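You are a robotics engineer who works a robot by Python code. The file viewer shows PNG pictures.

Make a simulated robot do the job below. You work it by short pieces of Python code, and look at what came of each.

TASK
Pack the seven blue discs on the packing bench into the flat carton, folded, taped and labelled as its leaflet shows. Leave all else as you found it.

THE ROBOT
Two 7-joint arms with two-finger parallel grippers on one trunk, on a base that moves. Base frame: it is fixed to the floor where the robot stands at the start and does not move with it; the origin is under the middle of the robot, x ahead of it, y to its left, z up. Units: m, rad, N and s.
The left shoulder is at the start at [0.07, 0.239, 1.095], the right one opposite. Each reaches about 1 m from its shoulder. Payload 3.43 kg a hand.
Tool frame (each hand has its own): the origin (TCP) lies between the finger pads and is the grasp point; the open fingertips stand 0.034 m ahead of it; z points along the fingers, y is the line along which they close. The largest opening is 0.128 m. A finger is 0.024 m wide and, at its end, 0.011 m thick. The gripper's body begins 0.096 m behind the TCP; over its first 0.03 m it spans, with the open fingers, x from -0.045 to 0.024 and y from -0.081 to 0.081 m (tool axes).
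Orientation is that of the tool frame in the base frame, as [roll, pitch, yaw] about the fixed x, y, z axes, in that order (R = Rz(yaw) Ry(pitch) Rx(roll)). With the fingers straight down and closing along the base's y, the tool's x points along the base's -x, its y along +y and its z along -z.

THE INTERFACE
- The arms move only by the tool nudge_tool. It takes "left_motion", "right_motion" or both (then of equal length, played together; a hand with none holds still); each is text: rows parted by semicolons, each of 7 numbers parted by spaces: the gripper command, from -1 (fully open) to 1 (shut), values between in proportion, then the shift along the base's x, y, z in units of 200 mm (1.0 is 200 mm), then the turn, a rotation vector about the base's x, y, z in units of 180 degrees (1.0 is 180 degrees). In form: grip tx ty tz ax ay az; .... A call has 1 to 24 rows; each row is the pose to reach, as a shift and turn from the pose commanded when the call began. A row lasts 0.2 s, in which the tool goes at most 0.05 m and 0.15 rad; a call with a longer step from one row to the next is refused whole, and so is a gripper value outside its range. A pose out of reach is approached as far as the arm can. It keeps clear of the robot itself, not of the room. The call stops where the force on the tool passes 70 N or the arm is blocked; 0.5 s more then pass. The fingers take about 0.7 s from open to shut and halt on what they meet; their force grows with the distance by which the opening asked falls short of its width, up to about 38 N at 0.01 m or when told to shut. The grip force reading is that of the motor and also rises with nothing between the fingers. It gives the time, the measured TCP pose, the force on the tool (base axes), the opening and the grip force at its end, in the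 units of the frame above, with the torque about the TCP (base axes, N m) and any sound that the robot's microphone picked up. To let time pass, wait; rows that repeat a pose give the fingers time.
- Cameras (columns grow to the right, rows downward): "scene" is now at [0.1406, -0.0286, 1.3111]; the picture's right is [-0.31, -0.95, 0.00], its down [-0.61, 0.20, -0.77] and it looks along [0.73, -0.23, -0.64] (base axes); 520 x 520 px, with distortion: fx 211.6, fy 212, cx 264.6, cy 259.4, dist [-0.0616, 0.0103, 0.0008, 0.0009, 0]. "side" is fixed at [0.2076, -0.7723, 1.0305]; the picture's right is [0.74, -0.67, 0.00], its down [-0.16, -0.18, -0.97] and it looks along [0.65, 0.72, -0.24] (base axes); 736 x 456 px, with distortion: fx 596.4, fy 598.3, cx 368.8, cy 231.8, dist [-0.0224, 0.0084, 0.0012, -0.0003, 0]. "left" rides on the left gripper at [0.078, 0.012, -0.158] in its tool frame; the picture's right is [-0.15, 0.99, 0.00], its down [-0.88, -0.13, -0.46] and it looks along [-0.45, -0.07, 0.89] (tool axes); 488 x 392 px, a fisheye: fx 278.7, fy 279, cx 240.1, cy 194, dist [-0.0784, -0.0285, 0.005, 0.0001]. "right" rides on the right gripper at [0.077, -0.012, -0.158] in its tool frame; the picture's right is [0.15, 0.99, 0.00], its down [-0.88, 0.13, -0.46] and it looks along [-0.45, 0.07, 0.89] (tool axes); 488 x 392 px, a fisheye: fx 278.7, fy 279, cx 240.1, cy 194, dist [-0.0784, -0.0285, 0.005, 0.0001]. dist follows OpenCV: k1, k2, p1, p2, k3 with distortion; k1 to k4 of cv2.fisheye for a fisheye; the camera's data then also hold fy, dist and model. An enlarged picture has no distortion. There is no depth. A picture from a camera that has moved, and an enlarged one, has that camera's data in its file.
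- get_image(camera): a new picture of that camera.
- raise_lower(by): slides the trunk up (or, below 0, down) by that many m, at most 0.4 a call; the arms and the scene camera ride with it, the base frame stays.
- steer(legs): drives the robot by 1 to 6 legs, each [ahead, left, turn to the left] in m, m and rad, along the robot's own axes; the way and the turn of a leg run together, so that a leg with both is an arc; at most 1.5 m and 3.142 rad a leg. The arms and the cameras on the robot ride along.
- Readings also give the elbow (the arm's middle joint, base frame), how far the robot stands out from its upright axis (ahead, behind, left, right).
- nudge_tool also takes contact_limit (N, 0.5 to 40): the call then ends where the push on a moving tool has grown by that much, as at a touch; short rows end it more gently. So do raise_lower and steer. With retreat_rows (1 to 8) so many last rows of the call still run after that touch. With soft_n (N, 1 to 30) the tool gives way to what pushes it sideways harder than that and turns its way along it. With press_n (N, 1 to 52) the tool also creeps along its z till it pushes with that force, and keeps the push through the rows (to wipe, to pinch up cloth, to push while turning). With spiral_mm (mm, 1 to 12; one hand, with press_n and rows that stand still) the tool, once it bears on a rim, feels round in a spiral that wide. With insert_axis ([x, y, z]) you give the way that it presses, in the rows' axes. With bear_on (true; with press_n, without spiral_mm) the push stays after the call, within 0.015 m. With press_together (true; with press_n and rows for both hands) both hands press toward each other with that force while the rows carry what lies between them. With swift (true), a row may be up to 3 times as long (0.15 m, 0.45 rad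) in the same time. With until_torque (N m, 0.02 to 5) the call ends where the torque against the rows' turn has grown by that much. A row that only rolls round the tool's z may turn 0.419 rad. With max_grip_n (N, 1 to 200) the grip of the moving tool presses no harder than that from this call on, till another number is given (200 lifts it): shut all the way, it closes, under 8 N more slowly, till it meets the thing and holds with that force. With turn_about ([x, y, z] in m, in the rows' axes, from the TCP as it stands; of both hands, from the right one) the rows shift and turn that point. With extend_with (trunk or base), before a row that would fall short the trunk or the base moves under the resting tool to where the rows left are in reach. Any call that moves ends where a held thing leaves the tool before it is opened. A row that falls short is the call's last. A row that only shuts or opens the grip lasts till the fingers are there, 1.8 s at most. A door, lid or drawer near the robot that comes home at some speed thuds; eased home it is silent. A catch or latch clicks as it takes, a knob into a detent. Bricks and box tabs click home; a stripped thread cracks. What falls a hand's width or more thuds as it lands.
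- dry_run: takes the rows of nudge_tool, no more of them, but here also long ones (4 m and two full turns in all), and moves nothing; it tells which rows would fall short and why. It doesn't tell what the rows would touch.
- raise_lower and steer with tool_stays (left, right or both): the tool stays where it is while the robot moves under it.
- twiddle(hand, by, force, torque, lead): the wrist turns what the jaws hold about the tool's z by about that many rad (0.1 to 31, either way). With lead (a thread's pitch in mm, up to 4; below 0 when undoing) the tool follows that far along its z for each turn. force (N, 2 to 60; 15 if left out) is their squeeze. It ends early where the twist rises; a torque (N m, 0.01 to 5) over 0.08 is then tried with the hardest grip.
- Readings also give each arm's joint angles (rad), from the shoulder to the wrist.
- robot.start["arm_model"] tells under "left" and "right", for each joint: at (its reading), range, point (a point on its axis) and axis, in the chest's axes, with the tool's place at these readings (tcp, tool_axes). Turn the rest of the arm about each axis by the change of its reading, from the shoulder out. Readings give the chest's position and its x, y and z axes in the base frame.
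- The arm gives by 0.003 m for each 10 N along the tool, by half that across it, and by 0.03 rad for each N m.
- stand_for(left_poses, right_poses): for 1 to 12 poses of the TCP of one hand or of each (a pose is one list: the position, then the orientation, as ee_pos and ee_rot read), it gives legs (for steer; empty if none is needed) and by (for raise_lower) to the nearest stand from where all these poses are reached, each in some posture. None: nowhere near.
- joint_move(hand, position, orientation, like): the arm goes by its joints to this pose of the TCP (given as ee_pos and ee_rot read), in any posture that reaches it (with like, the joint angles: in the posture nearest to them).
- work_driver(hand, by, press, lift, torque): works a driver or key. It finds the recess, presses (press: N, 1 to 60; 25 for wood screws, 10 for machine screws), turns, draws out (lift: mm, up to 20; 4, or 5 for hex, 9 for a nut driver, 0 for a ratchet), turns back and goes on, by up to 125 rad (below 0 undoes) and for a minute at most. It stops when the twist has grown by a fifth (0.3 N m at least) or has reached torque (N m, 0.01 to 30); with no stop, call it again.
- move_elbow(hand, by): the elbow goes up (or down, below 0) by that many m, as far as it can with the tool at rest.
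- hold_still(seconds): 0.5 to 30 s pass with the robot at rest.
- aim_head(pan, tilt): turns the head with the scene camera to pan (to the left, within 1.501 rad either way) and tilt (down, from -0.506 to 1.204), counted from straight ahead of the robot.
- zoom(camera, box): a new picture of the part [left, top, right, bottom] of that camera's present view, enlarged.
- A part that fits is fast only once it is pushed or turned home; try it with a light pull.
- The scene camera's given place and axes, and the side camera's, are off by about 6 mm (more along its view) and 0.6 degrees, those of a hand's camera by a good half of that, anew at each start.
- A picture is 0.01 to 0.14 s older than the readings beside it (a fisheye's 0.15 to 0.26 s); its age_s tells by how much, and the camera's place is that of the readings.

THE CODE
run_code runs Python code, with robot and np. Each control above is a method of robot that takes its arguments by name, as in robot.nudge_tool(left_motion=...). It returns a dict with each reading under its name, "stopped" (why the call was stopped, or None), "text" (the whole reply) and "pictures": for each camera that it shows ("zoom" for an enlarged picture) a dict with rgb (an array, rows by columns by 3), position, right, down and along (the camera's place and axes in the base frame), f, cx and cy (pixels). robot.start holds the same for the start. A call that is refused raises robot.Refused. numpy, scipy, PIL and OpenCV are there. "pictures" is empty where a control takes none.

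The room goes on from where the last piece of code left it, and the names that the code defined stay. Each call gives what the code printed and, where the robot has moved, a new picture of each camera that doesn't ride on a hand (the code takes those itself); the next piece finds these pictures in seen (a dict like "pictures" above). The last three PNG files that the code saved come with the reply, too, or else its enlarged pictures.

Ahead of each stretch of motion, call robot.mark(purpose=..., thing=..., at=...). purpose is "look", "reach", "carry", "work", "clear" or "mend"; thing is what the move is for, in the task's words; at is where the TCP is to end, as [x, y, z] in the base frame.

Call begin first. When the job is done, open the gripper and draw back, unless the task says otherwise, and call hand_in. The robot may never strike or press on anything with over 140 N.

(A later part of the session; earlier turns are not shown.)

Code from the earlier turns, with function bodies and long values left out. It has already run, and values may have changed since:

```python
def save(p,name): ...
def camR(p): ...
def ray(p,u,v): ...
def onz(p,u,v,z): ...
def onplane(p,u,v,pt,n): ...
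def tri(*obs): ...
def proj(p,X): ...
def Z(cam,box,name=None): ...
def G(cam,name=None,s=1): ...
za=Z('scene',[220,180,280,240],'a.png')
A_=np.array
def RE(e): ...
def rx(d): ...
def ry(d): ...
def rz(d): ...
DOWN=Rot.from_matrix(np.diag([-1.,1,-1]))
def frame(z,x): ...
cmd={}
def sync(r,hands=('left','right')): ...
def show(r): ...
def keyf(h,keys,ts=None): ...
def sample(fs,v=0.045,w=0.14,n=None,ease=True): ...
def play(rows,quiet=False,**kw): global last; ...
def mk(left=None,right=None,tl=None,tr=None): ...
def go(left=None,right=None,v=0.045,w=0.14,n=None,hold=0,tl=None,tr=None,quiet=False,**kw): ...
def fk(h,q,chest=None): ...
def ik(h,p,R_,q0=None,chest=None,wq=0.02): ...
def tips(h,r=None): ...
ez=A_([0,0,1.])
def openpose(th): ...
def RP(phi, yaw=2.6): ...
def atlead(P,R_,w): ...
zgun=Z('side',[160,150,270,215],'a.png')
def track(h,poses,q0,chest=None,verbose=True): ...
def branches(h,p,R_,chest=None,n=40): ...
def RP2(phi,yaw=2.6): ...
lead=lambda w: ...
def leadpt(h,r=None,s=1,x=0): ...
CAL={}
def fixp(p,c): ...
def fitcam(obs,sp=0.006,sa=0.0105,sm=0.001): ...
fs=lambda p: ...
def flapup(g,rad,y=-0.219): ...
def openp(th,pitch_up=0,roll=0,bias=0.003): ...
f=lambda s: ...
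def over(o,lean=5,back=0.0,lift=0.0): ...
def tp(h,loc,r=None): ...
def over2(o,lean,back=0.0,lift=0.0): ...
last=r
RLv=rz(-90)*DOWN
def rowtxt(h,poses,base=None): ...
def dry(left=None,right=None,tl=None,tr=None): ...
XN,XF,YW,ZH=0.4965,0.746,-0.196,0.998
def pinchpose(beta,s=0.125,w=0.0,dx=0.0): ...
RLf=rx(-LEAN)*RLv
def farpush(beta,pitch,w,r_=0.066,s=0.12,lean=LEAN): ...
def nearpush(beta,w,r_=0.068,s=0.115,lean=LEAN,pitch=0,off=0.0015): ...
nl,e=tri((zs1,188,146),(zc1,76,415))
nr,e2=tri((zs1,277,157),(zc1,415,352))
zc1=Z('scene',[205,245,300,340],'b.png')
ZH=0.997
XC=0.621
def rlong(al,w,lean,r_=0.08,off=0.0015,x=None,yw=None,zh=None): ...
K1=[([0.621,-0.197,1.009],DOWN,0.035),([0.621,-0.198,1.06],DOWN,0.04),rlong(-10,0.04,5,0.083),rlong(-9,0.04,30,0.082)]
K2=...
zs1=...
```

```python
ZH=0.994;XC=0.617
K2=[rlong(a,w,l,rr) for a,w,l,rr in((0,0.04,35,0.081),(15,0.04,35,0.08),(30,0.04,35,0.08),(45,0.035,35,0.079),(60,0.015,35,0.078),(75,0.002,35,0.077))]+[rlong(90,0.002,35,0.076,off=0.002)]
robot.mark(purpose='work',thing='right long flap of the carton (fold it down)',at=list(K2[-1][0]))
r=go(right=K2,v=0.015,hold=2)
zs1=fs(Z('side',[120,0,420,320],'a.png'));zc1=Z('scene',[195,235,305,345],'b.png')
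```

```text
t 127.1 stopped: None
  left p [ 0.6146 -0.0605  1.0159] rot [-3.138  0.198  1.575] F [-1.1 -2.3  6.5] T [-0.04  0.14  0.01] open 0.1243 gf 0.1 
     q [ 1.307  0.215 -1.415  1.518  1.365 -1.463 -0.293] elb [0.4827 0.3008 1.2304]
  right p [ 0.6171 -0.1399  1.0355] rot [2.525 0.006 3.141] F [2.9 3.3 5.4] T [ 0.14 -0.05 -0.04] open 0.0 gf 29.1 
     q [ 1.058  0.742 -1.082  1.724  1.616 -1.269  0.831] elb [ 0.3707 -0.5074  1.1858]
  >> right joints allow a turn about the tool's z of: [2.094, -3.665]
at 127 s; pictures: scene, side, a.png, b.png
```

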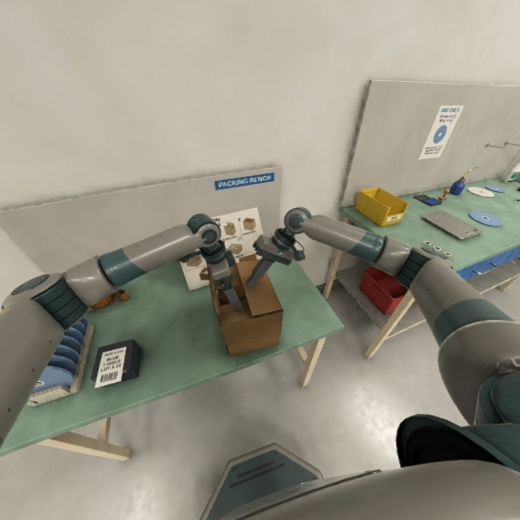

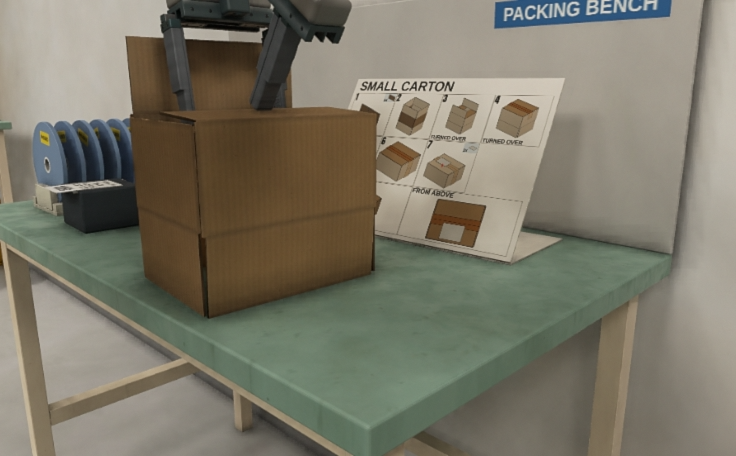

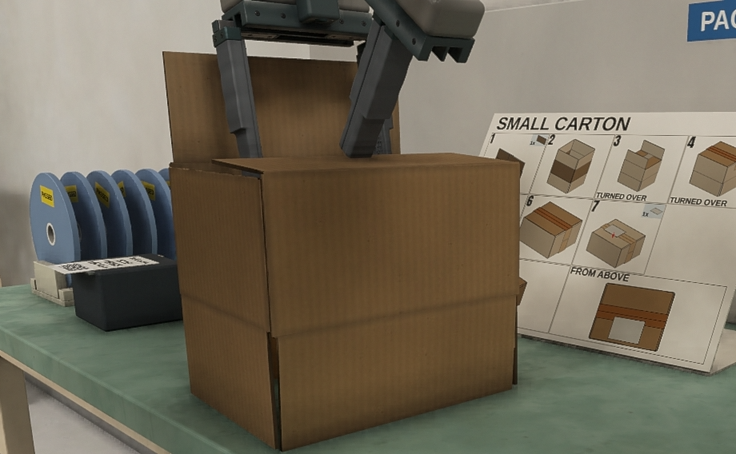

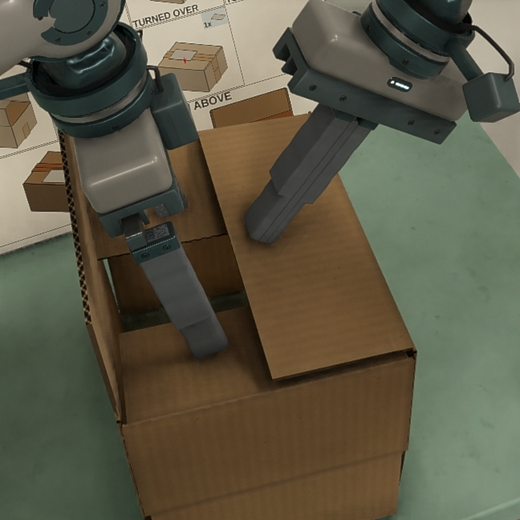

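```python
YL=-0.003
def llong(al,lean=35,r_=0.082,off=0.0015,w=0.08,x=None,yl=None,zh=None):
    R_=rx(-lean)*RLv;a=np.radians(al)
    H=A_([XC if x is None else x,YL if yl is None else yl,ZH if zh is None else zh]);u=A_([0,-np.sin(a),np.cos(a)]);nrm=A_([0,np.cos(a),np.sin(a)])
    k=np.clip((al+lean-82)/16,0,1)
    c=H+u*(r_-0.022*k)+nrm*off
    return c-R_.apply([-0.011+0.022*k,0,0.034]),R_,w
K1=[([0.615,-0.056,1.08],RLf,0.11),([0.616,-0.025,1.135],rx(-20)*RLv,0.09),([0.617,0.035,1.135],rx(-33)*RLv,0.08),llong(0,off=0.012)]
K2=[llong(a) for a in(0,15,30,45,55,65,78)]+[llong(91,off=0.001)]
robot.mark(purpose='reach',thing='left long flap of the carton',at=list(K1[-1][0]))
pr=cmd['right'][0].copy()
if dry(left=K1+K2):
    r=go(left=K1,right=[(pr+[0,0,-0.007],None,0.002),(None,None,None)],tr=[0.2,1],v=0.04,hold=2)
    zs1=fs(Z('side',[120,0,420,320],'a.png'));G('left','b.png',1.5)
```

```text
10 rows: every row is in reach
t 130.2 stopped: None
  left p [0.6174 0.0376 1.097 ] rot [-3.132  0.612  1.58 ] F [-0.6  0.4  0.2] T [-0.03 -0.03  0.  ] open 0.08 gf 0.1 
     q [ 1.199  0.564 -1.131  1.735  1.583 -1.302 -0.501] elb [0.4269 0.4464 1.2109]
  right p [ 0.6185 -0.1393  1.0307] rot [ 2.526  0.005 -3.141] F [-0.8  0.9 11.3] T [0.17 0.02 0.  ] open 0.0 gf 29.3 
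     q [ 1.065  0.745 -1.105  1.716  1.625 -1.253  0.822] elb [ 0.3697 -0.5094  1.1863]
  >> left joints allow a turn about the tool's z of: [2.443, -3.491]
  >> right joints allow a turn about the tool's z of: [2.094, -3.665]
at 130 s; pictures: scene, side, a.png, b.png
```

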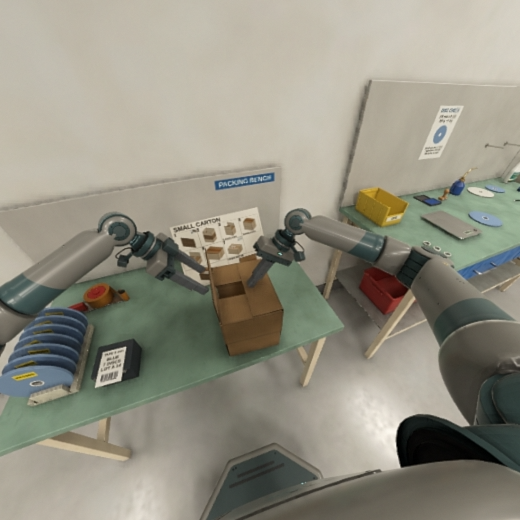

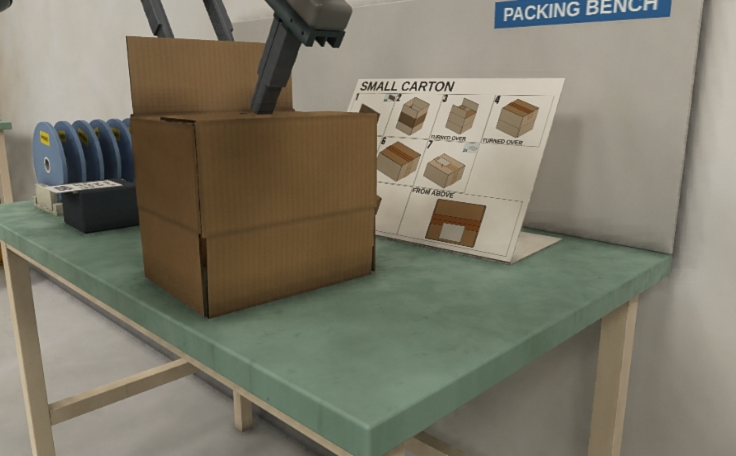

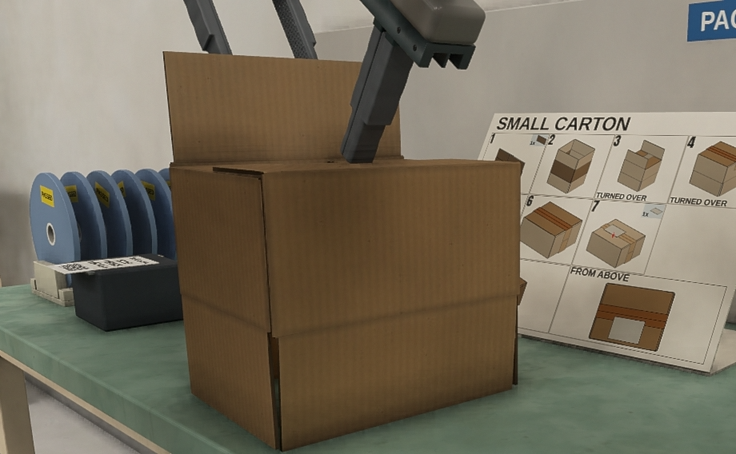

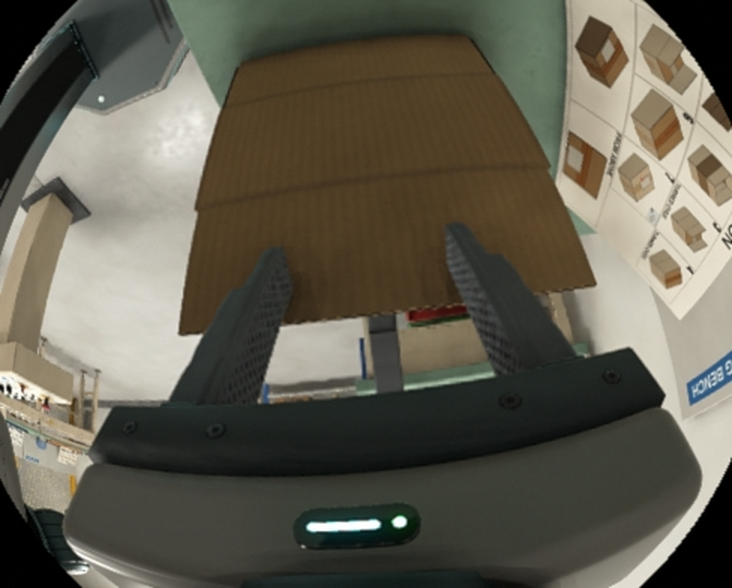

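```python
robot.mark(purpose='work',thing='left long flap of the carton (fold it down)',at=list(K2[-1][0]))
r=go(left=K2,v=0.015,hold=3)
zs1=fs(Z('side',[120,0,420,320],'a.png'));zc1=Z('scene',[195,245,305,355],'b.png');G('right','c.png',1.5)
```

```text
t 132.9 stopped: None
  left p [ 0.6163 -0.0507  1.0326] rot [-3.14   0.613  1.58 ] F [-1.3  4.9  9.4] T [ 0.08 -0.07  0.07] open 0.0799 gf 0.1 
     q [ 1.14   0.391 -1.216  1.635  1.436 -1.204 -0.452] elb [0.4468 0.3731 1.1735]
  right p [ 0.6174 -0.1418  1.0301] rot [2.533 0.004 3.138] F [ 0.3 -3.8 11. ] T [-0.01 -0.03  0.02] open 0.0 gf 29.2 
     q [ 1.066  0.747 -1.107  1.714  1.621 -1.255  0.82 ] elb [ 0.3663 -0.5105  1.1891]
  >> left joints allow a turn about the tool's z of: [2.443, -3.491]
at 133 s; pictures: scene, side, a.png, b.png, c.png
```

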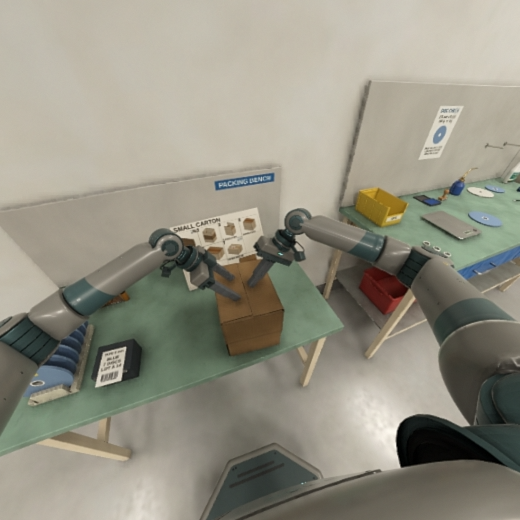

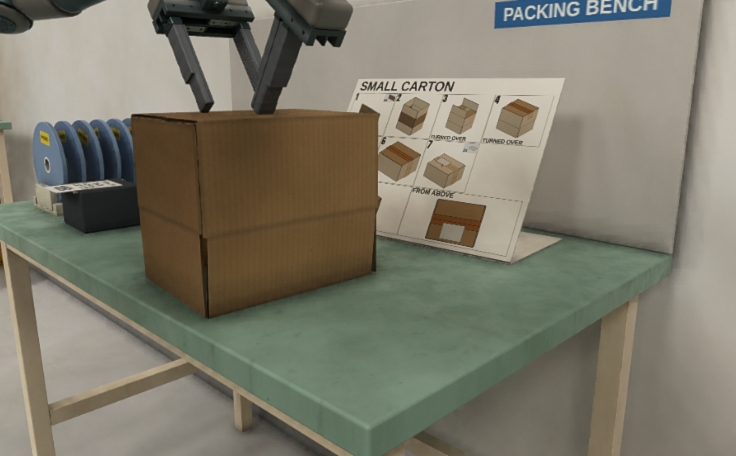

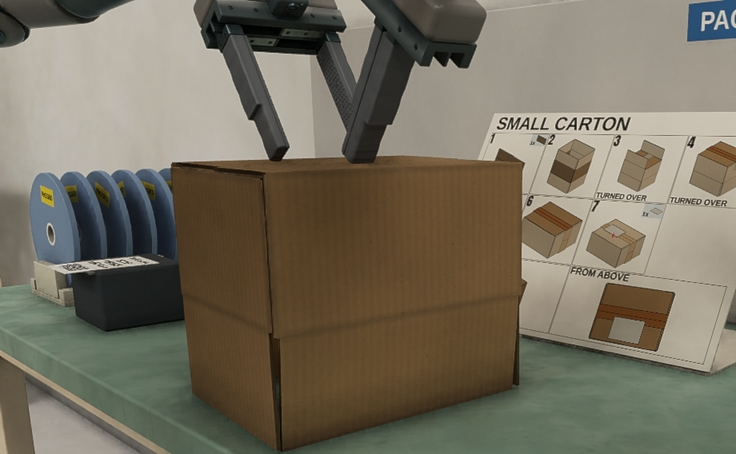

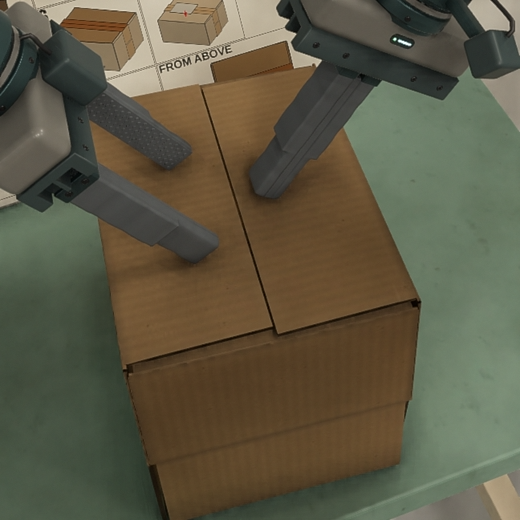

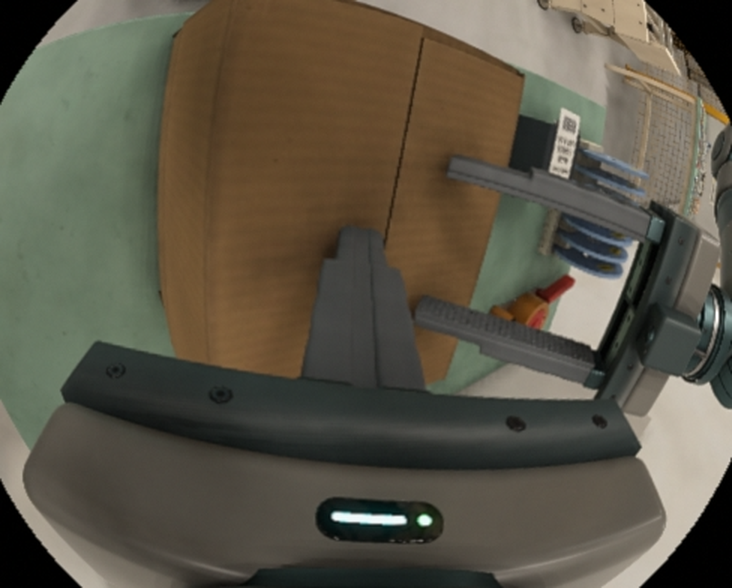

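```python
for n,(a,b) in dict(nl=((171,165),(126,372)),nr=((265,175),(419,304))).items(): print(n,tri((zs1,*a),(zc1,*b)))
for n,uv in dict(seam_n=(275,330),seam_f=(201,86),nl=(127,367),nr=(416,300)).items(): print(n,onz(zc1,*uv,0.999))
zg1=Z('right',[320,175,390,235],'a.png');zg2=Z('scene',[70,265,135,330],'b.png')
```

```text
nl (array([ 0.4995, -0.0038,  0.9938]), [0.0, 0.0])
nr (array([ 0.492 , -0.1992,  0.9943]), [0.0001, 0.0001])
seam_n [ 0.4981 -0.1011  0.999 ]
seam_f [ 0.7432 -0.1025  0.999 ]
nl [ 0.4995 -0.0051  0.999 ]
nr [ 0.4927 -0.197   0.999 ]
at 133 s; pictures: a.png, b.png
```

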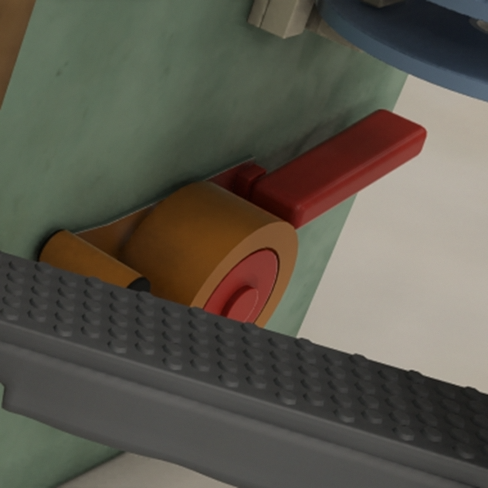

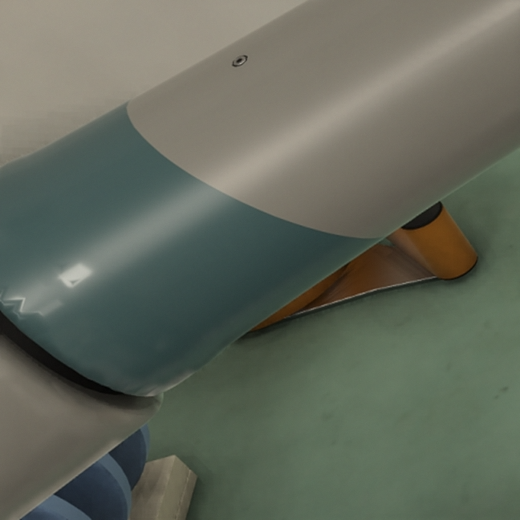

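```python
zg=fs(zgun)
print('handle end top near',tri((zg,72,137),(zg1,426,130)))
print('handle end bottom near',tri((zg,74,219),(zg1,385,110)))
print('hub',tri((za,223,155),(zg1,247,304)))
print('roller top',tri((za,387,231),(zg,560,181)))
print('roller bottom',tri((za,389,316),(zg,567,335)),tri((zg1,52,245),(zg,567,335)))
print('handle front top near',tri((zg,300,163),(zg1,298,210)),tri((za,97,196),(zg1,298,210)))
for n,uv in dict(blade1=(358,213),blade2=(377,207),blade3=(390,215),rollL=(127,168),rollR=(324,156)).items(): print(n,onz(za,*uv,0.838))
hp=A_([0.90,0.67,0.82])
for yaw in(-90,90,-100):
    Rr=rz(yaw)*DOWN
    s=robot.stand_for(right_poses=[list(hp)+list(Rr.as_euler('xyz')),list(hp+[0,0,0.2])+list(Rr.as_euler('xyz'))]);print(yaw,s['text'])
print(last['stands out'],last['chest position'],last['trunk travel left (down, up)'])
```

```text
handle end top near (array([0.8349, 0.6502, 0.8306]), [0.0007, 0.0007])
handle end bottom near (array([0.8413, 0.6701, 0.7971]), [0.0001, 0.0001])
hub (array([0.9248, 0.5199, 0.836 ]), [0.0056, 0.0056])
roller top (array([0.8973, 0.4067, 0.8362]), [0.0006, 0.0006])
roller bottom (array([0.898 , 0.4064, 0.784 ]), [0.0015, 0.0015]) (array([0.8791, 0.3783, 0.7891]), [0.0012, 0.0012])
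handle front top near (array([0.8646, 0.5303, 0.8314]), [0.0002, 0.0002]) (array([0.8874, 0.5803, 0.8158]), [0.0053, 0.0053])
blade1 [0.9059 0.4275 0.838 ]
blade2 [0.916  0.4213 0.838 ]
blade3 [0.9113 0.4114 0.838 ]
rollL [0.8963 0.5639 0.838 ]
rollR [0.9552 0.4729 0.838 ]
-90 legs: [[0.3, 0.3, 0.0], [0.0, 0.0, 1.047]]
by: -0.1
90 legs: [[0.3, 0.3, 0.0], [0.0, 0.0, 1.047]]
by: 0.0
-100 legs: [[0.3, 0.3, 0.0], [0.0, 0.0, 1.047]]
by: -0.1
[0.681, 0.299, 0.453, 0.595] [0.0039, -0.0003, 1.3367] [-0.816, 0.124]
at 133 s; pictures: scene, side
```

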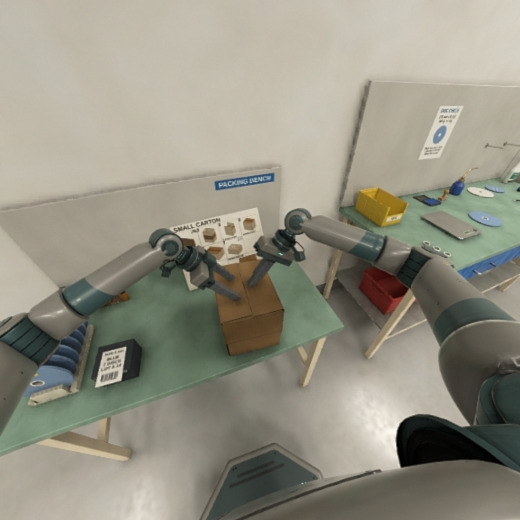

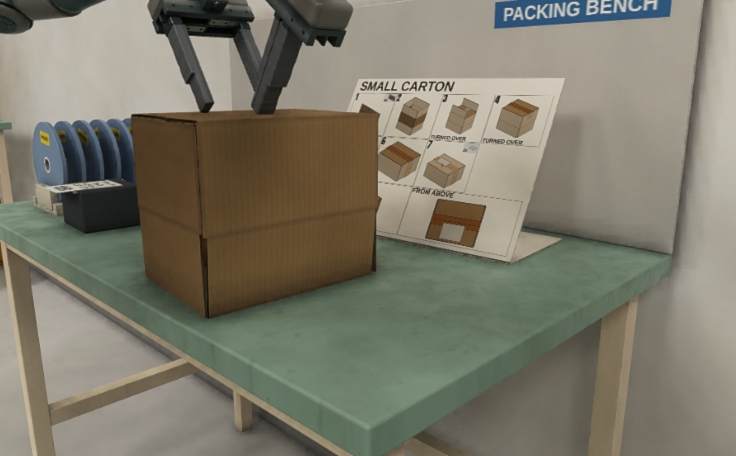

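```python
S9=seen['scene']
print('leg foot',onz(S9,130,457,0.0),onz(S9,99,456,0.0))
YW=-0.197;YL=-0.004
RRg=rz(-80)*DOWN
KL=[llong(a) for a in(75,55,38)]+[([0.60,0.06,1.15],rx(-35)*RLv,0.08),([0.55,0.15,1.17],rx(-35)*RLv,0.08)]
KR=[rlong(a,0.002,35,0.077) for a in(75,55,38)]+[([0.60,-0.21,1.16],rx(20)*rz(-25)*DOWN,0.02),([0.58,-0.20,1.19],rz(-60)*DOWN,0.06)]
robot.mark(purpose='clear',thing='carton',at=list(KR[-1][0]))
T=[0.12,0.24,0.36,0.7,1]
if dry(left=KL,right=KR,tl=T,tr=T):
    r=go(left=KL,right=KR,tl=T,tr=T,v=0.03)
    zs1=fs(Z('side',[120,0,420,320],'a.png'));zc1=Z('scene',[195,235,305,345],'b.png');Z('scene',[0,380,160,500],'c.png')
```

```text
leg foot [ 0.4518  0.6622 -0.    ] [0.5025 0.834  0.    ]
12 rows: every row is in reach
t 136.9 stopped: None
  left p [0.5506 0.1528 1.1692] rot [-3.133  0.612  1.582] F [ 0.  -0.2 -0.4] T [-0.02 -0.03  0.02] open 0.08 gf 0.1 
     q [ 1.227  0.859 -1.014  1.986  1.772 -1.384 -0.49 ] elb [0.3585 0.5473 1.2523]
  right p [ 0.5807 -0.201   1.1916] rot [-3.135 -0.002  2.095] F [-0.5 -0.3  0.8] T [ 0.01  0.01 -0.02] open 0.0599 gf 0.0 
     q [ 1.592  0.695 -1.346  1.855  1.656 -1.799  2.22 ] elb [ 0.4198 -0.4892  1.3519]
  >> left joints allow a turn about the tool's z of: [2.443, -3.491]
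  >> right joints allow a turn about the tool's z of: [0.698, -5.061]
at 137 s; pictures: scene, side, a.png, b.png, c.png
```

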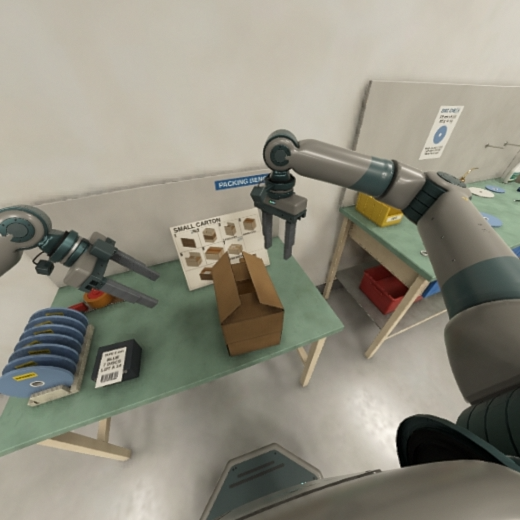

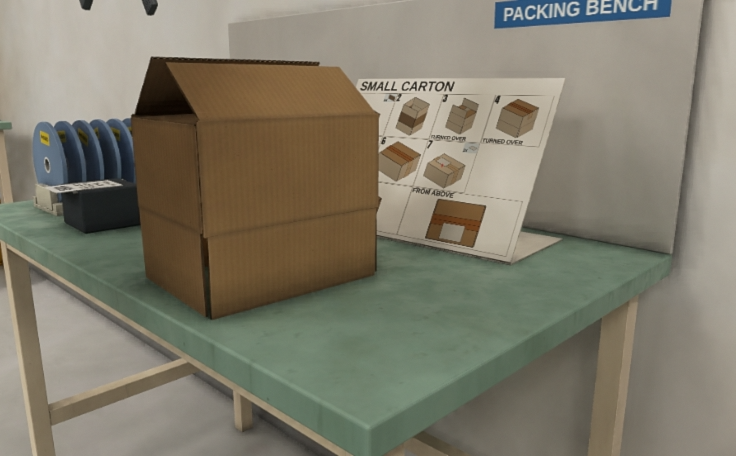

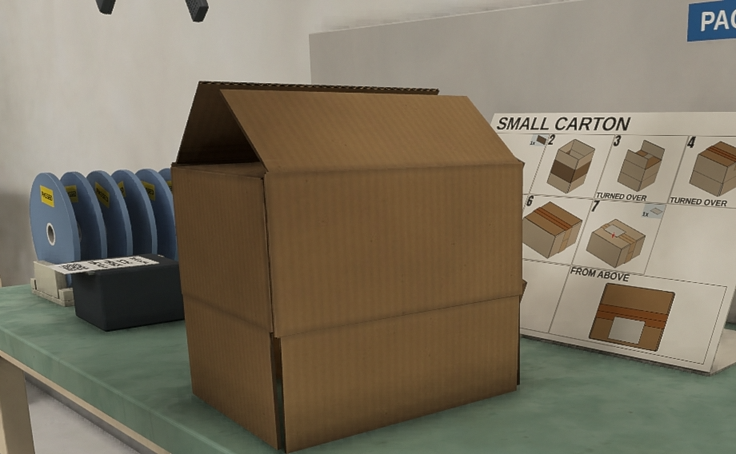

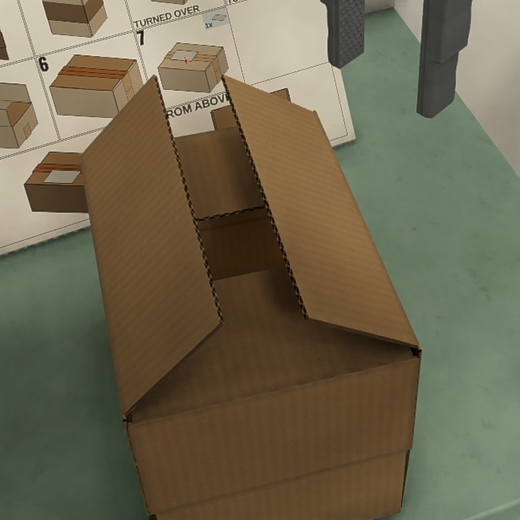

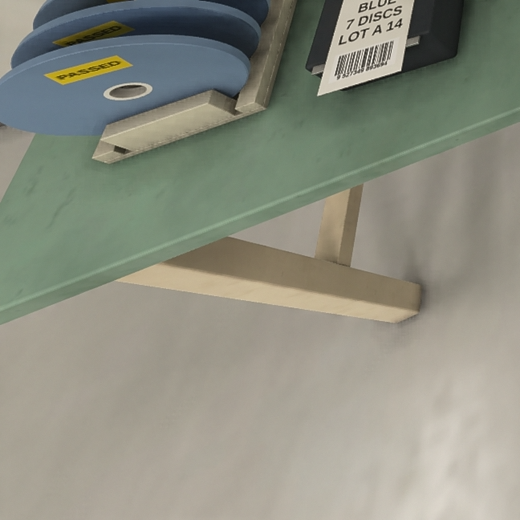

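```python
def chestat(x,y,hd,z=1.337): 
    Rm=rz(hd).as_matrix();return (A_([x,y,z])+Rm@A_([0.004,0,0]),Rm)
def tapepose(roller,lam,sgn,d=0.19):
    g=A_([np.sin(np.radians(lam)),0,-np.cos(np.radians(lam))])
    return A_(roller)-d*g,frame([0,1,0],sgn*g)
for sgn,name in((1,'A cam to tip'),(-1,'B cam to handle end')):
    P=[tapepose([0.758,-0.1,0.95],-25,sgn),tapepose([0.75,-0.1,1.012],0,sgn),tapepose([0.62,-0.1,1.012],35,sgn),tapepose([0.49,-0.1,1.012],50,sgn),tapepose([0.48,-0.1,0.95],90,sgn),tapepose([0.48,-0.1,0.86],90,sgn)]
    for br,q0 in(('b1',[1.3,0.6,-1.3,1.0,0,1.3,0.]),('b2',[1.3,0.6,-1.3,1.0,2.6,-1.3,0.])):
        print(name,br)
        best=None
        for q7 in(-2,0,2):
            q0[6]=q7;Q=track('right',P,q0,chestat(0.08,-0.02,0),verbose=False)
            e=sum(ik('right',p,R_,q,chestat(0.08,-0.02,0))[1] for (p,R_),q in zip(P,Q))
            if best is None or e<best[0]: best=(e,Q)
        print(round(best[0],3));print(np.round(best[1],2))
for yaw in(100,-80):
    print('pick',yaw);track('right',[([0.87,0.59,0.815],rz(yaw)*DOWN)],[1.3,0.6,-1.3,1.0,-1.6,1.5,2.0 if yaw>0 else -1],chestat(0.18,0.38,25))
```

```text
A cam to tip b1
0.148
[[ 1.2   0.47 -1.4   0.84 -0.16  1.21  1.78]
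 [ 1.17  0.73 -1.28  1.44 -0.27  0.9   1.55]
 [ 0.76  1.06 -1.1   2.22 -0.48  0.5   0.99]
 [ 0.28  1.18 -1.    2.51 -0.57  0.38  0.49]
 [-0.22  0.96 -0.83  2.18 -0.73  0.62 -0.51]
 [-0.23  0.82 -0.83  1.9  -0.71  0.78 -0.66]]
A cam to tip b2
0.816
[[ 0.99  0.36 -0.72  0.84  2.34 -1.34 -1.1 ]
 [ 0.84  0.53 -0.61  1.44  2.25 -1.13 -1.18]
 [ 0.28  0.72 -0.37  2.22  2.05 -0.9  -1.55]
 [-0.24  0.71 -0.17  2.51  1.96 -0.93 -1.95]
 [-0.47 -0.18  0.4   2.19  1.65 -2.01 -3.  ]
 [-0.44 -0.11  0.34  2.03  1.57 -1.96 -3.  ]]
B cam to handle end b1
0.149
[[ 0.94  0.3  -0.52  0.84  2.15 -1.41  2.1 ]
 [ 0.78  0.43 -0.42  1.44  2.08 -1.25  2.05]
 [ 0.22  0.53 -0.18  2.22  1.92 -1.12  1.7 ]
 [-0.27  0.48 -0.    2.51  1.9  -1.19  1.31]
 [-0.57  0.32 -0.02  2.18  1.83 -1.38  0.01]
 [-0.53  0.28 -0.05  1.9   1.82 -1.43 -0.22]]
B cam to handle end b2
0.149
[[ 1.12  0.45 -1.17  0.84  2.76 -1.24  1.88]
 [ 1.05  0.69 -1.05  1.44  2.65 -0.95  1.7 ]
 [ 0.59  1.   -0.88  2.22  2.45 -0.57  1.2 ]
 [ 0.06  1.11 -0.72  2.51  2.33 -0.48  0.75]
 [-0.37  0.85 -0.59  2.18  2.21 -0.75 -0.33]
 [-0.36  0.72 -0.61  1.9   2.24 -0.9  -0.5 ]]
pick 100
    [ 1.11  0.2  -1.47  0.9  -1.93  1.3   2.56] err 0.000 elb [0.71 0.31 1.15]
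pick -80
    [ 1.11  0.2  -1.48  0.9  -1.92  1.29 -0.58] err 0.000 elb [0.72 0.31 1.15]
at 137 s; pictures: none, as the robot has not moved
```

```python
def drive(x,y,hd,**kw):
    global last
    X,Y,H=last['robot x, y, heading'];th=np.radians(hd)-H
    d=rz(-np.degrees(H)).apply([x-X,y-Y,0])[:2]
    V=np.eye(2) if abs(th)<1e-4 else A_([[np.sin(th),-(1-np.cos(th))],[1-np.cos(th),np.sin(th)]])/th
    a,l=np.linalg.solve(V,d)
    r=robot.steer(legs=[[float(a),float(l),float(th)]],**kw);last=r;sync(r);print('base',r['robot x, y, heading']);return r
robot.mark(purpose='reach',thing='tape gun',at=[0.79,0.44,1.19])
r=drive(0.18,0.38,25);show(r)
R10_=G('right','a.png',1.5)
```

```text
base [0.181, 0.3829, 0.438]
t 140.5 stopped: None
  left p [0.6198 0.7531 1.1696] rot [-3.134  0.61   2.016] F [ 1.4 -0.4 -0.1] T [ 0.    0.01 -0.03] open 0.08 gf 0.1 
     q [ 1.227  0.859 -1.014  1.986  1.772 -1.384 -0.49 ] elb [0.2791 1.0296 1.2519]
  right p [0.7946 0.4464 1.1905] rot [-3.134  0.002  2.529] F [-0.3  0.2  0.6] T [0.   0.01 0.  ] open 0.0599 gf 0.0 
     q [ 1.592  0.696 -1.346  1.855  1.656 -1.799  2.22 ] elb [0.7695 0.1177 1.3518]
at 141 s; pictures: scene, side, a.png
```

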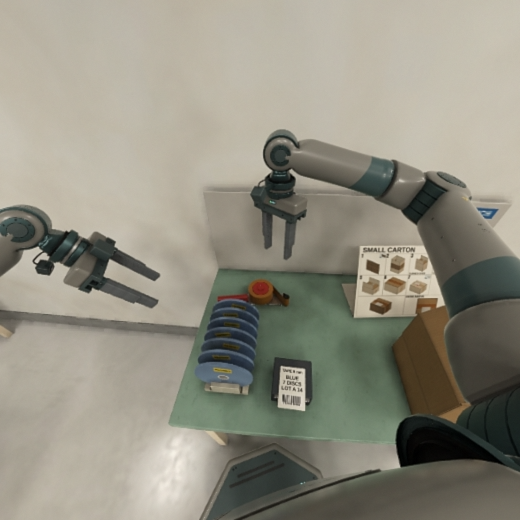

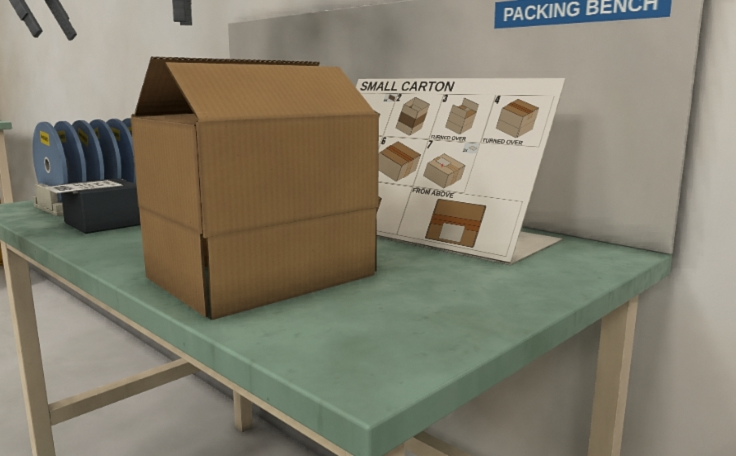

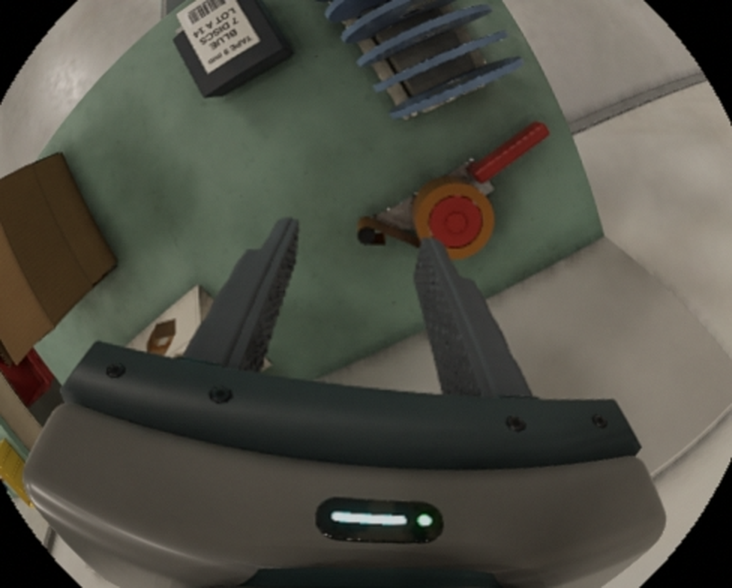

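```python
S10=seen['scene']
zg3=Z('right',[225,60,380,190],'a.png');zg4=Z('right',[230,130,280,180],'b.png');zg5=Z('scene',[210,255,300,335],'c.png')
```

```text
at 141 s; pictures: a.png, b.png, c.png
```

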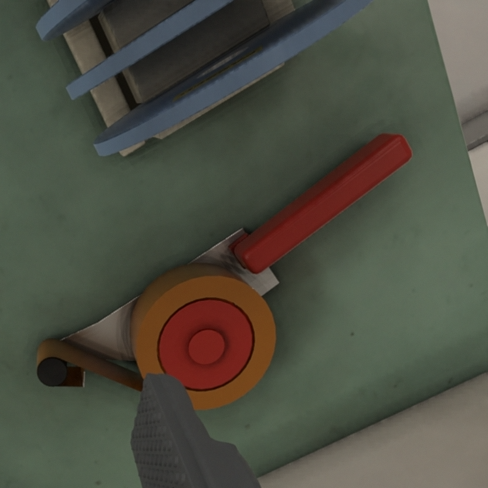

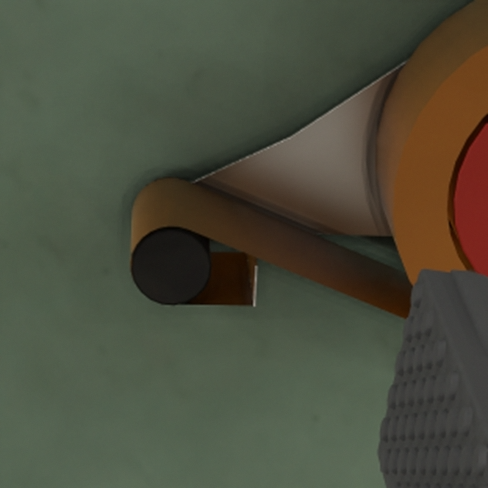

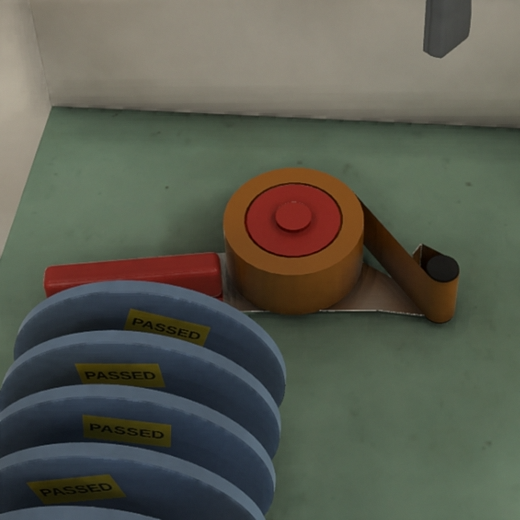

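```python
zg6=Z('scene',[262,278,298,314],'a.png');zr1=Z('scene',[180,290,290,400],'b.png');zr2=Z('right',[205,0,360,100],'c.png');zlab=Z('scene',[260,350,325,415])
```

```text
at 141 s; pictures: a.png, b.png, c.png
```

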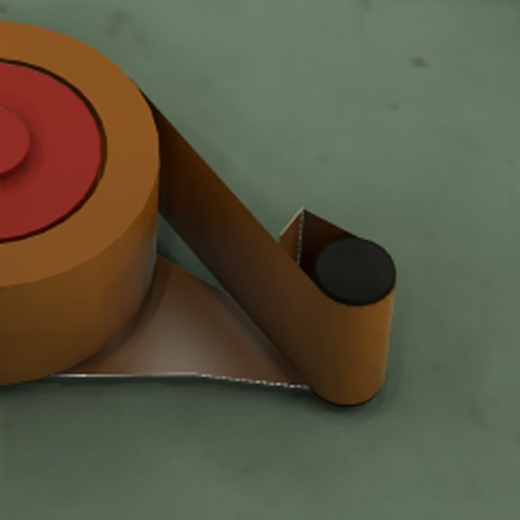

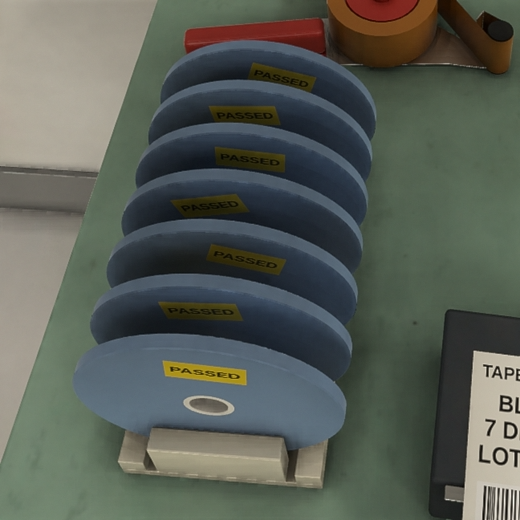

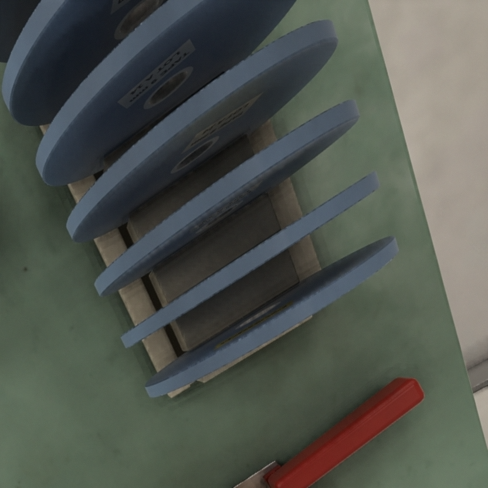

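```python
T_=lambda *o:tri(*o)
print('roller top',T_((zg4,171,266),(zg6,356,270)),T_((zg4,171,266),(zg,560,181)))
print('blade top',T_((zg4,255,305),(zg6,303,209)))
print('hub',T_((zg3,207,347),(zg5,294,214)))
print('handle end',T_((zg3,405,148),(zg5,47,274)),'front',T_((zg3,252,262),(zg5,219,261)))
zt=0.837
Gp={n:onz(p,*uv,z) for n,(p,uv,z) in dict(roller=(zg4,(171,266),zt),rollerR=(zg4,(210,266),zt),blade=(zg4,(255,305),zt),blade2=(zg4,(257,265),zt),tail0=(zg4,(175,304),zt),
   hub=(zg3,(207,345),0.837),rolledge=(zg3,(275,345),0.837),h_end1=(zg3,(399,136),0.83),h_end2=(zg3,(412,155),0.83),h_fr1=(zg3,(243,254),0.83),h_fr2=(zg3,(257,273),0.83),
   pl1=(zg3,(246,228),0.783),pl2=(zg3,(279,283),0.783)).items()}
for k,v in Gp.items(): print(k,v)
he=(Gp['h_end1']+Gp['h_end2'])/2;hf=(Gp['h_fr1']+Gp['h_fr2'])/2;g=(hf-he)/np.linalg.norm(hf-he);lat=A_([-g[1],g[0],0]);print('g',g,'len',np.linalg.norm(hf-he),'lat',lat)
for k,v in Gp.items(): print(k,'along %.4f lat %.4f'%((v-hf)@g,(v-hf)@lat))
print('last disc ends',onz(zr2,149,388,0.868),onz(zr2,397,243,0.868),'6th',onz(zr2,124,341,0.868),onz(zr2,377,181,0.868))
```

```text
roller top (array([0.8892, 0.4038, 0.8434]), [0.0022, 0.0022]) (array([0.8929, 0.4038, 0.8357]), [0.0021, 0.0021])
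blade top (array([0.9114, 0.4207, 0.8421]), [0.002, 0.002])
hub (array([0.9204, 0.5178, 0.8506]), [0.0011, 0.0011])
handle end (array([0.8574, 0.6931, 0.8267]), [0.0013, 0.0013]) front (array([0.8809, 0.5696, 0.835 ]), [0.002, 0.002])
roller [0.8905 0.405  0.837 ]
rollerR [0.8957 0.4153 0.837 ]
blade [0.9127 0.422  0.837 ]
blade2 [0.9016 0.4279 0.837 ]
tail0 [0.9018 0.4008 0.837 ]
hub [0.9241 0.5205 0.837 ]
rolledge [0.9473 0.5668 0.837 ]
h_end1 [0.8471 0.6885 0.83  ]
h_end2 [0.8629 0.6936 0.83  ]
h_fr1 [0.874  0.5685 0.83  ]
h_fr2 [0.8916 0.5732 0.83  ]
pl1 [0.8696 0.585  0.783 ]
pl2 [0.9222 0.5949 0.783 ]
g [ 0.2252 -0.9743  0.    ] len 0.12332358094123153 lat [0.9743 0.2252 0.    ]
roller along 0.1633 lat -0.0298
rollerR along 0.1545 lat -0.0225
blade along 0.1518 lat -0.0044
blade2 along 0.1436 lat -0.0139
tail0 along 0.1700 lat -0.0198
hub along 0.0584 lat 0.0289
rolledge along 0.0185 lat 0.0620
h_end1 along -0.1226 lat -0.0082
h_end2 along -0.1240 lat 0.0082
h_fr1 along 0.0003 lat -0.0091
h_fr2 along -0.0003 lat 0.0091
pl1 along -0.0168 lat -0.0097
pl2 along -0.0145 lat 0.0438
last disc ends [0.7585 0.5025 0.868 ] [0.7527 0.6836 0.868 ] 6th [0.7235 0.4993 0.868 ] [0.7149 0.6804 0.868 ]
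at 141 s; pictures: none, as the robot has not moved
```

```python
gdir=A_([0.213,-0.977,0]);gdir/=np.linalg.norm(gdir);glat=A_([-gdir[1],gdir[0],0]);hf0=A_([0.882,0.5705,0])
TILT=30
Rgun=frame(-ez*np.cos(np.radians(TILT))+gdir*np.sin(np.radians(TILT)),-gdir)
pgun=hf0-0.048*gdir+A_([0,0,0.820]);print(pgun)
KR=[(pgun+[-0.015,-0.03,0.22],Rgun,0.05),(pgun+[0,0,0.15],Rgun,0.05)]
robot.mark(purpose='reach',thing='tape gun',at=list(pgun))
if dry(right=KR):
    r=go(right=KR)
    zg7=Z('right',[150,100,350,300],'a.png');G('right','b.png',1.5)
    print(proj(zg7,[hf0+[0,0,0.83],hf0-0.123*gdir+[0,0,0.83]]))
```

```text
[0.8718 0.6174 0.82  ]
10 rows: every row is in reach
t 143.8 stopped: None
  left p [0.6193 0.7536 1.1696] rot [-3.133  0.616  2.016] F [0.6 0.1 0. ] T [0.   0.01 0.01] open 0.08 gf 0.0 
     q [ 1.229  0.857 -1.014  1.99   1.772 -1.384 -0.487] elb [0.2791 1.0296 1.2519]
  right p [0.8739 0.6171 0.9702] rot [-3.14   0.517  1.782] F [0.1 0.5 0.4] T [-0.04  0.   -0.01] open 0.0504 gf 0.1 
     q [ 1.438 -0.096 -1.885  0.668  1.443 -1.716  2.578] elb [0.6961 0.4389 1.2694]
  >> right joints allow a turn about the tool's z of: [0.349, -5.411]
[[ 223.6358   35.3989]
 [ 275.9084 -276.1611]]
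at 144 s; pictures: scene, side, a.png, b.png
```

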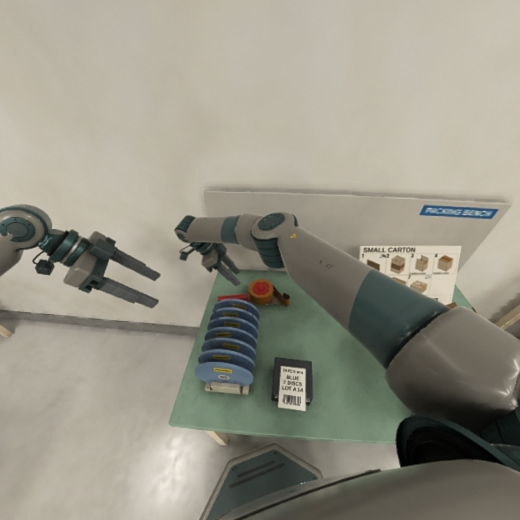

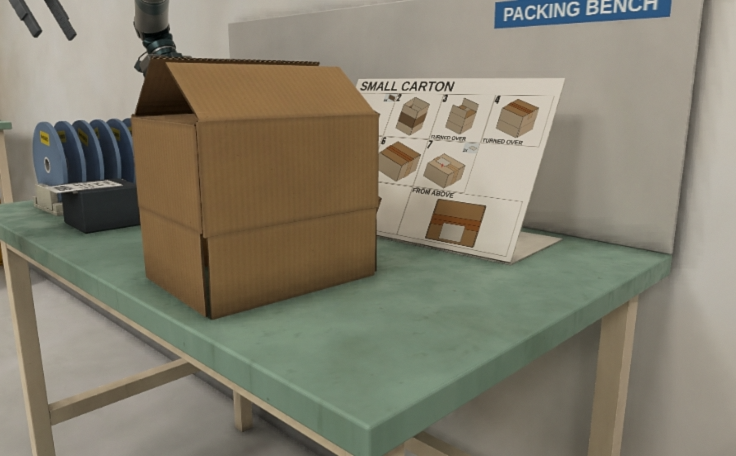

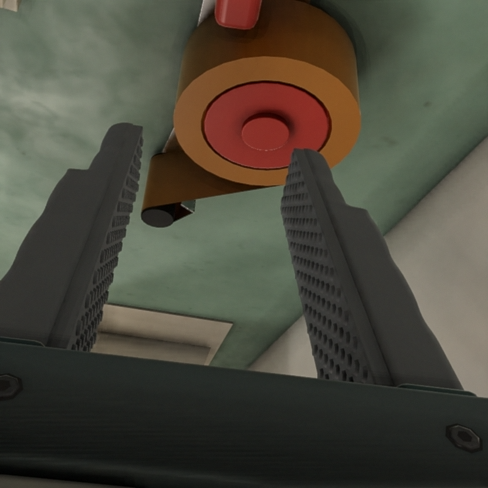

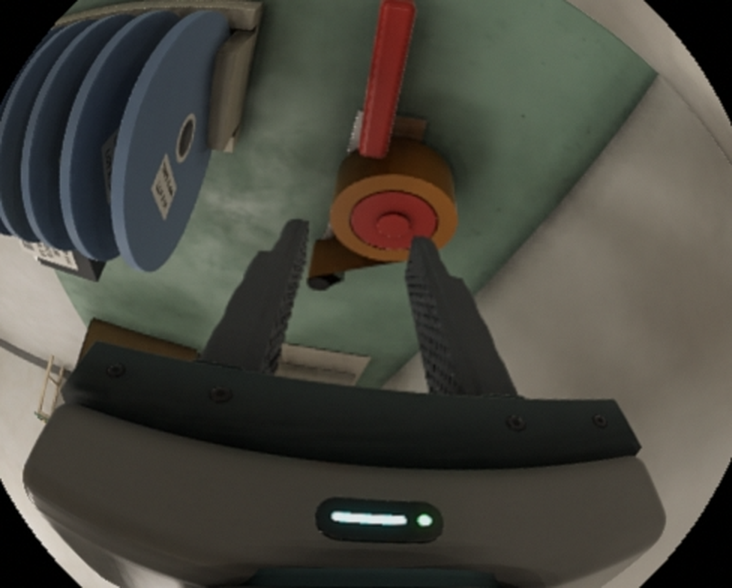

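```python
obsR=[(zg7,tp('right',[0.0115,-0.0252,0.0335]),(141,125)),(zg7,tp('right',[0.0115,0.0252,0.0335]),(295,151))]
for p,X,uv in obsR: print(proj(p,X),uv)
CAL['right']=fitcam(obsR,sp=0.003,sa=0.006,sm=0.0005);print(CAL['right'])
fr_=lambda p:fixp(p,CAL['right'])
R11=fr_(G('right'))
hf1=onz(fr_(zg7),237,29,0.831);he1=onz(R11,400/1.5,3/1.5,0.831);print(hf1,he1,onz(fr_(zg7),158,216,0.837))
r=robot.raise_lower(by=-0.135);last=r;sync(r)
pgun2=pgun+[0.001,0,0]
r=go(right=[(pgun2,Rgun,0.05)],v=0.005,contact_limit=4)
G('right','a.png',1.5)
```

```text
[[150.3547 133.2812]] (141, 125)
[[298.2116 154.3052]] (295, 151)
[[0.6, -0.3, 0.4], [-0.5, 0.2, -0.4]]
[ 0.0018  0.001   0.0048 -0.0011  0.0018 -0.0037]
[0.8894 0.5748 0.831 ] [0.8598 0.6945 0.831 ] [0.8946 0.4119 0.837 ]
t 148.0 stopped: None
  left p [0.6184 0.7532 1.0337] rot [-3.134  0.616  2.015] F [-0.2 -0.3  0.3] T [ 0.06 -0.01 -0.01] open 0.08 gf 0.1 
     q [ 1.22   0.857 -1.014  1.99   1.765 -1.382 -0.489] elb [0.2777 1.0297 1.1173]
  right p [0.8732 0.6175 0.818 ] rot [3.141 0.518 1.783] F [ 0.1 -0.5 -0.3] T [-0.02  0.   -0.02] open 0.0504 gf 0.0 
     q [ 1.403 -0.122 -1.892  0.604  1.429 -1.689  2.55 ] elb [0.689  0.4448 1.1271]
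  >> right joints allow a turn about the tool's z of: [0.349, -5.411]
at 148 s; pictures: scene, side, a.png
```

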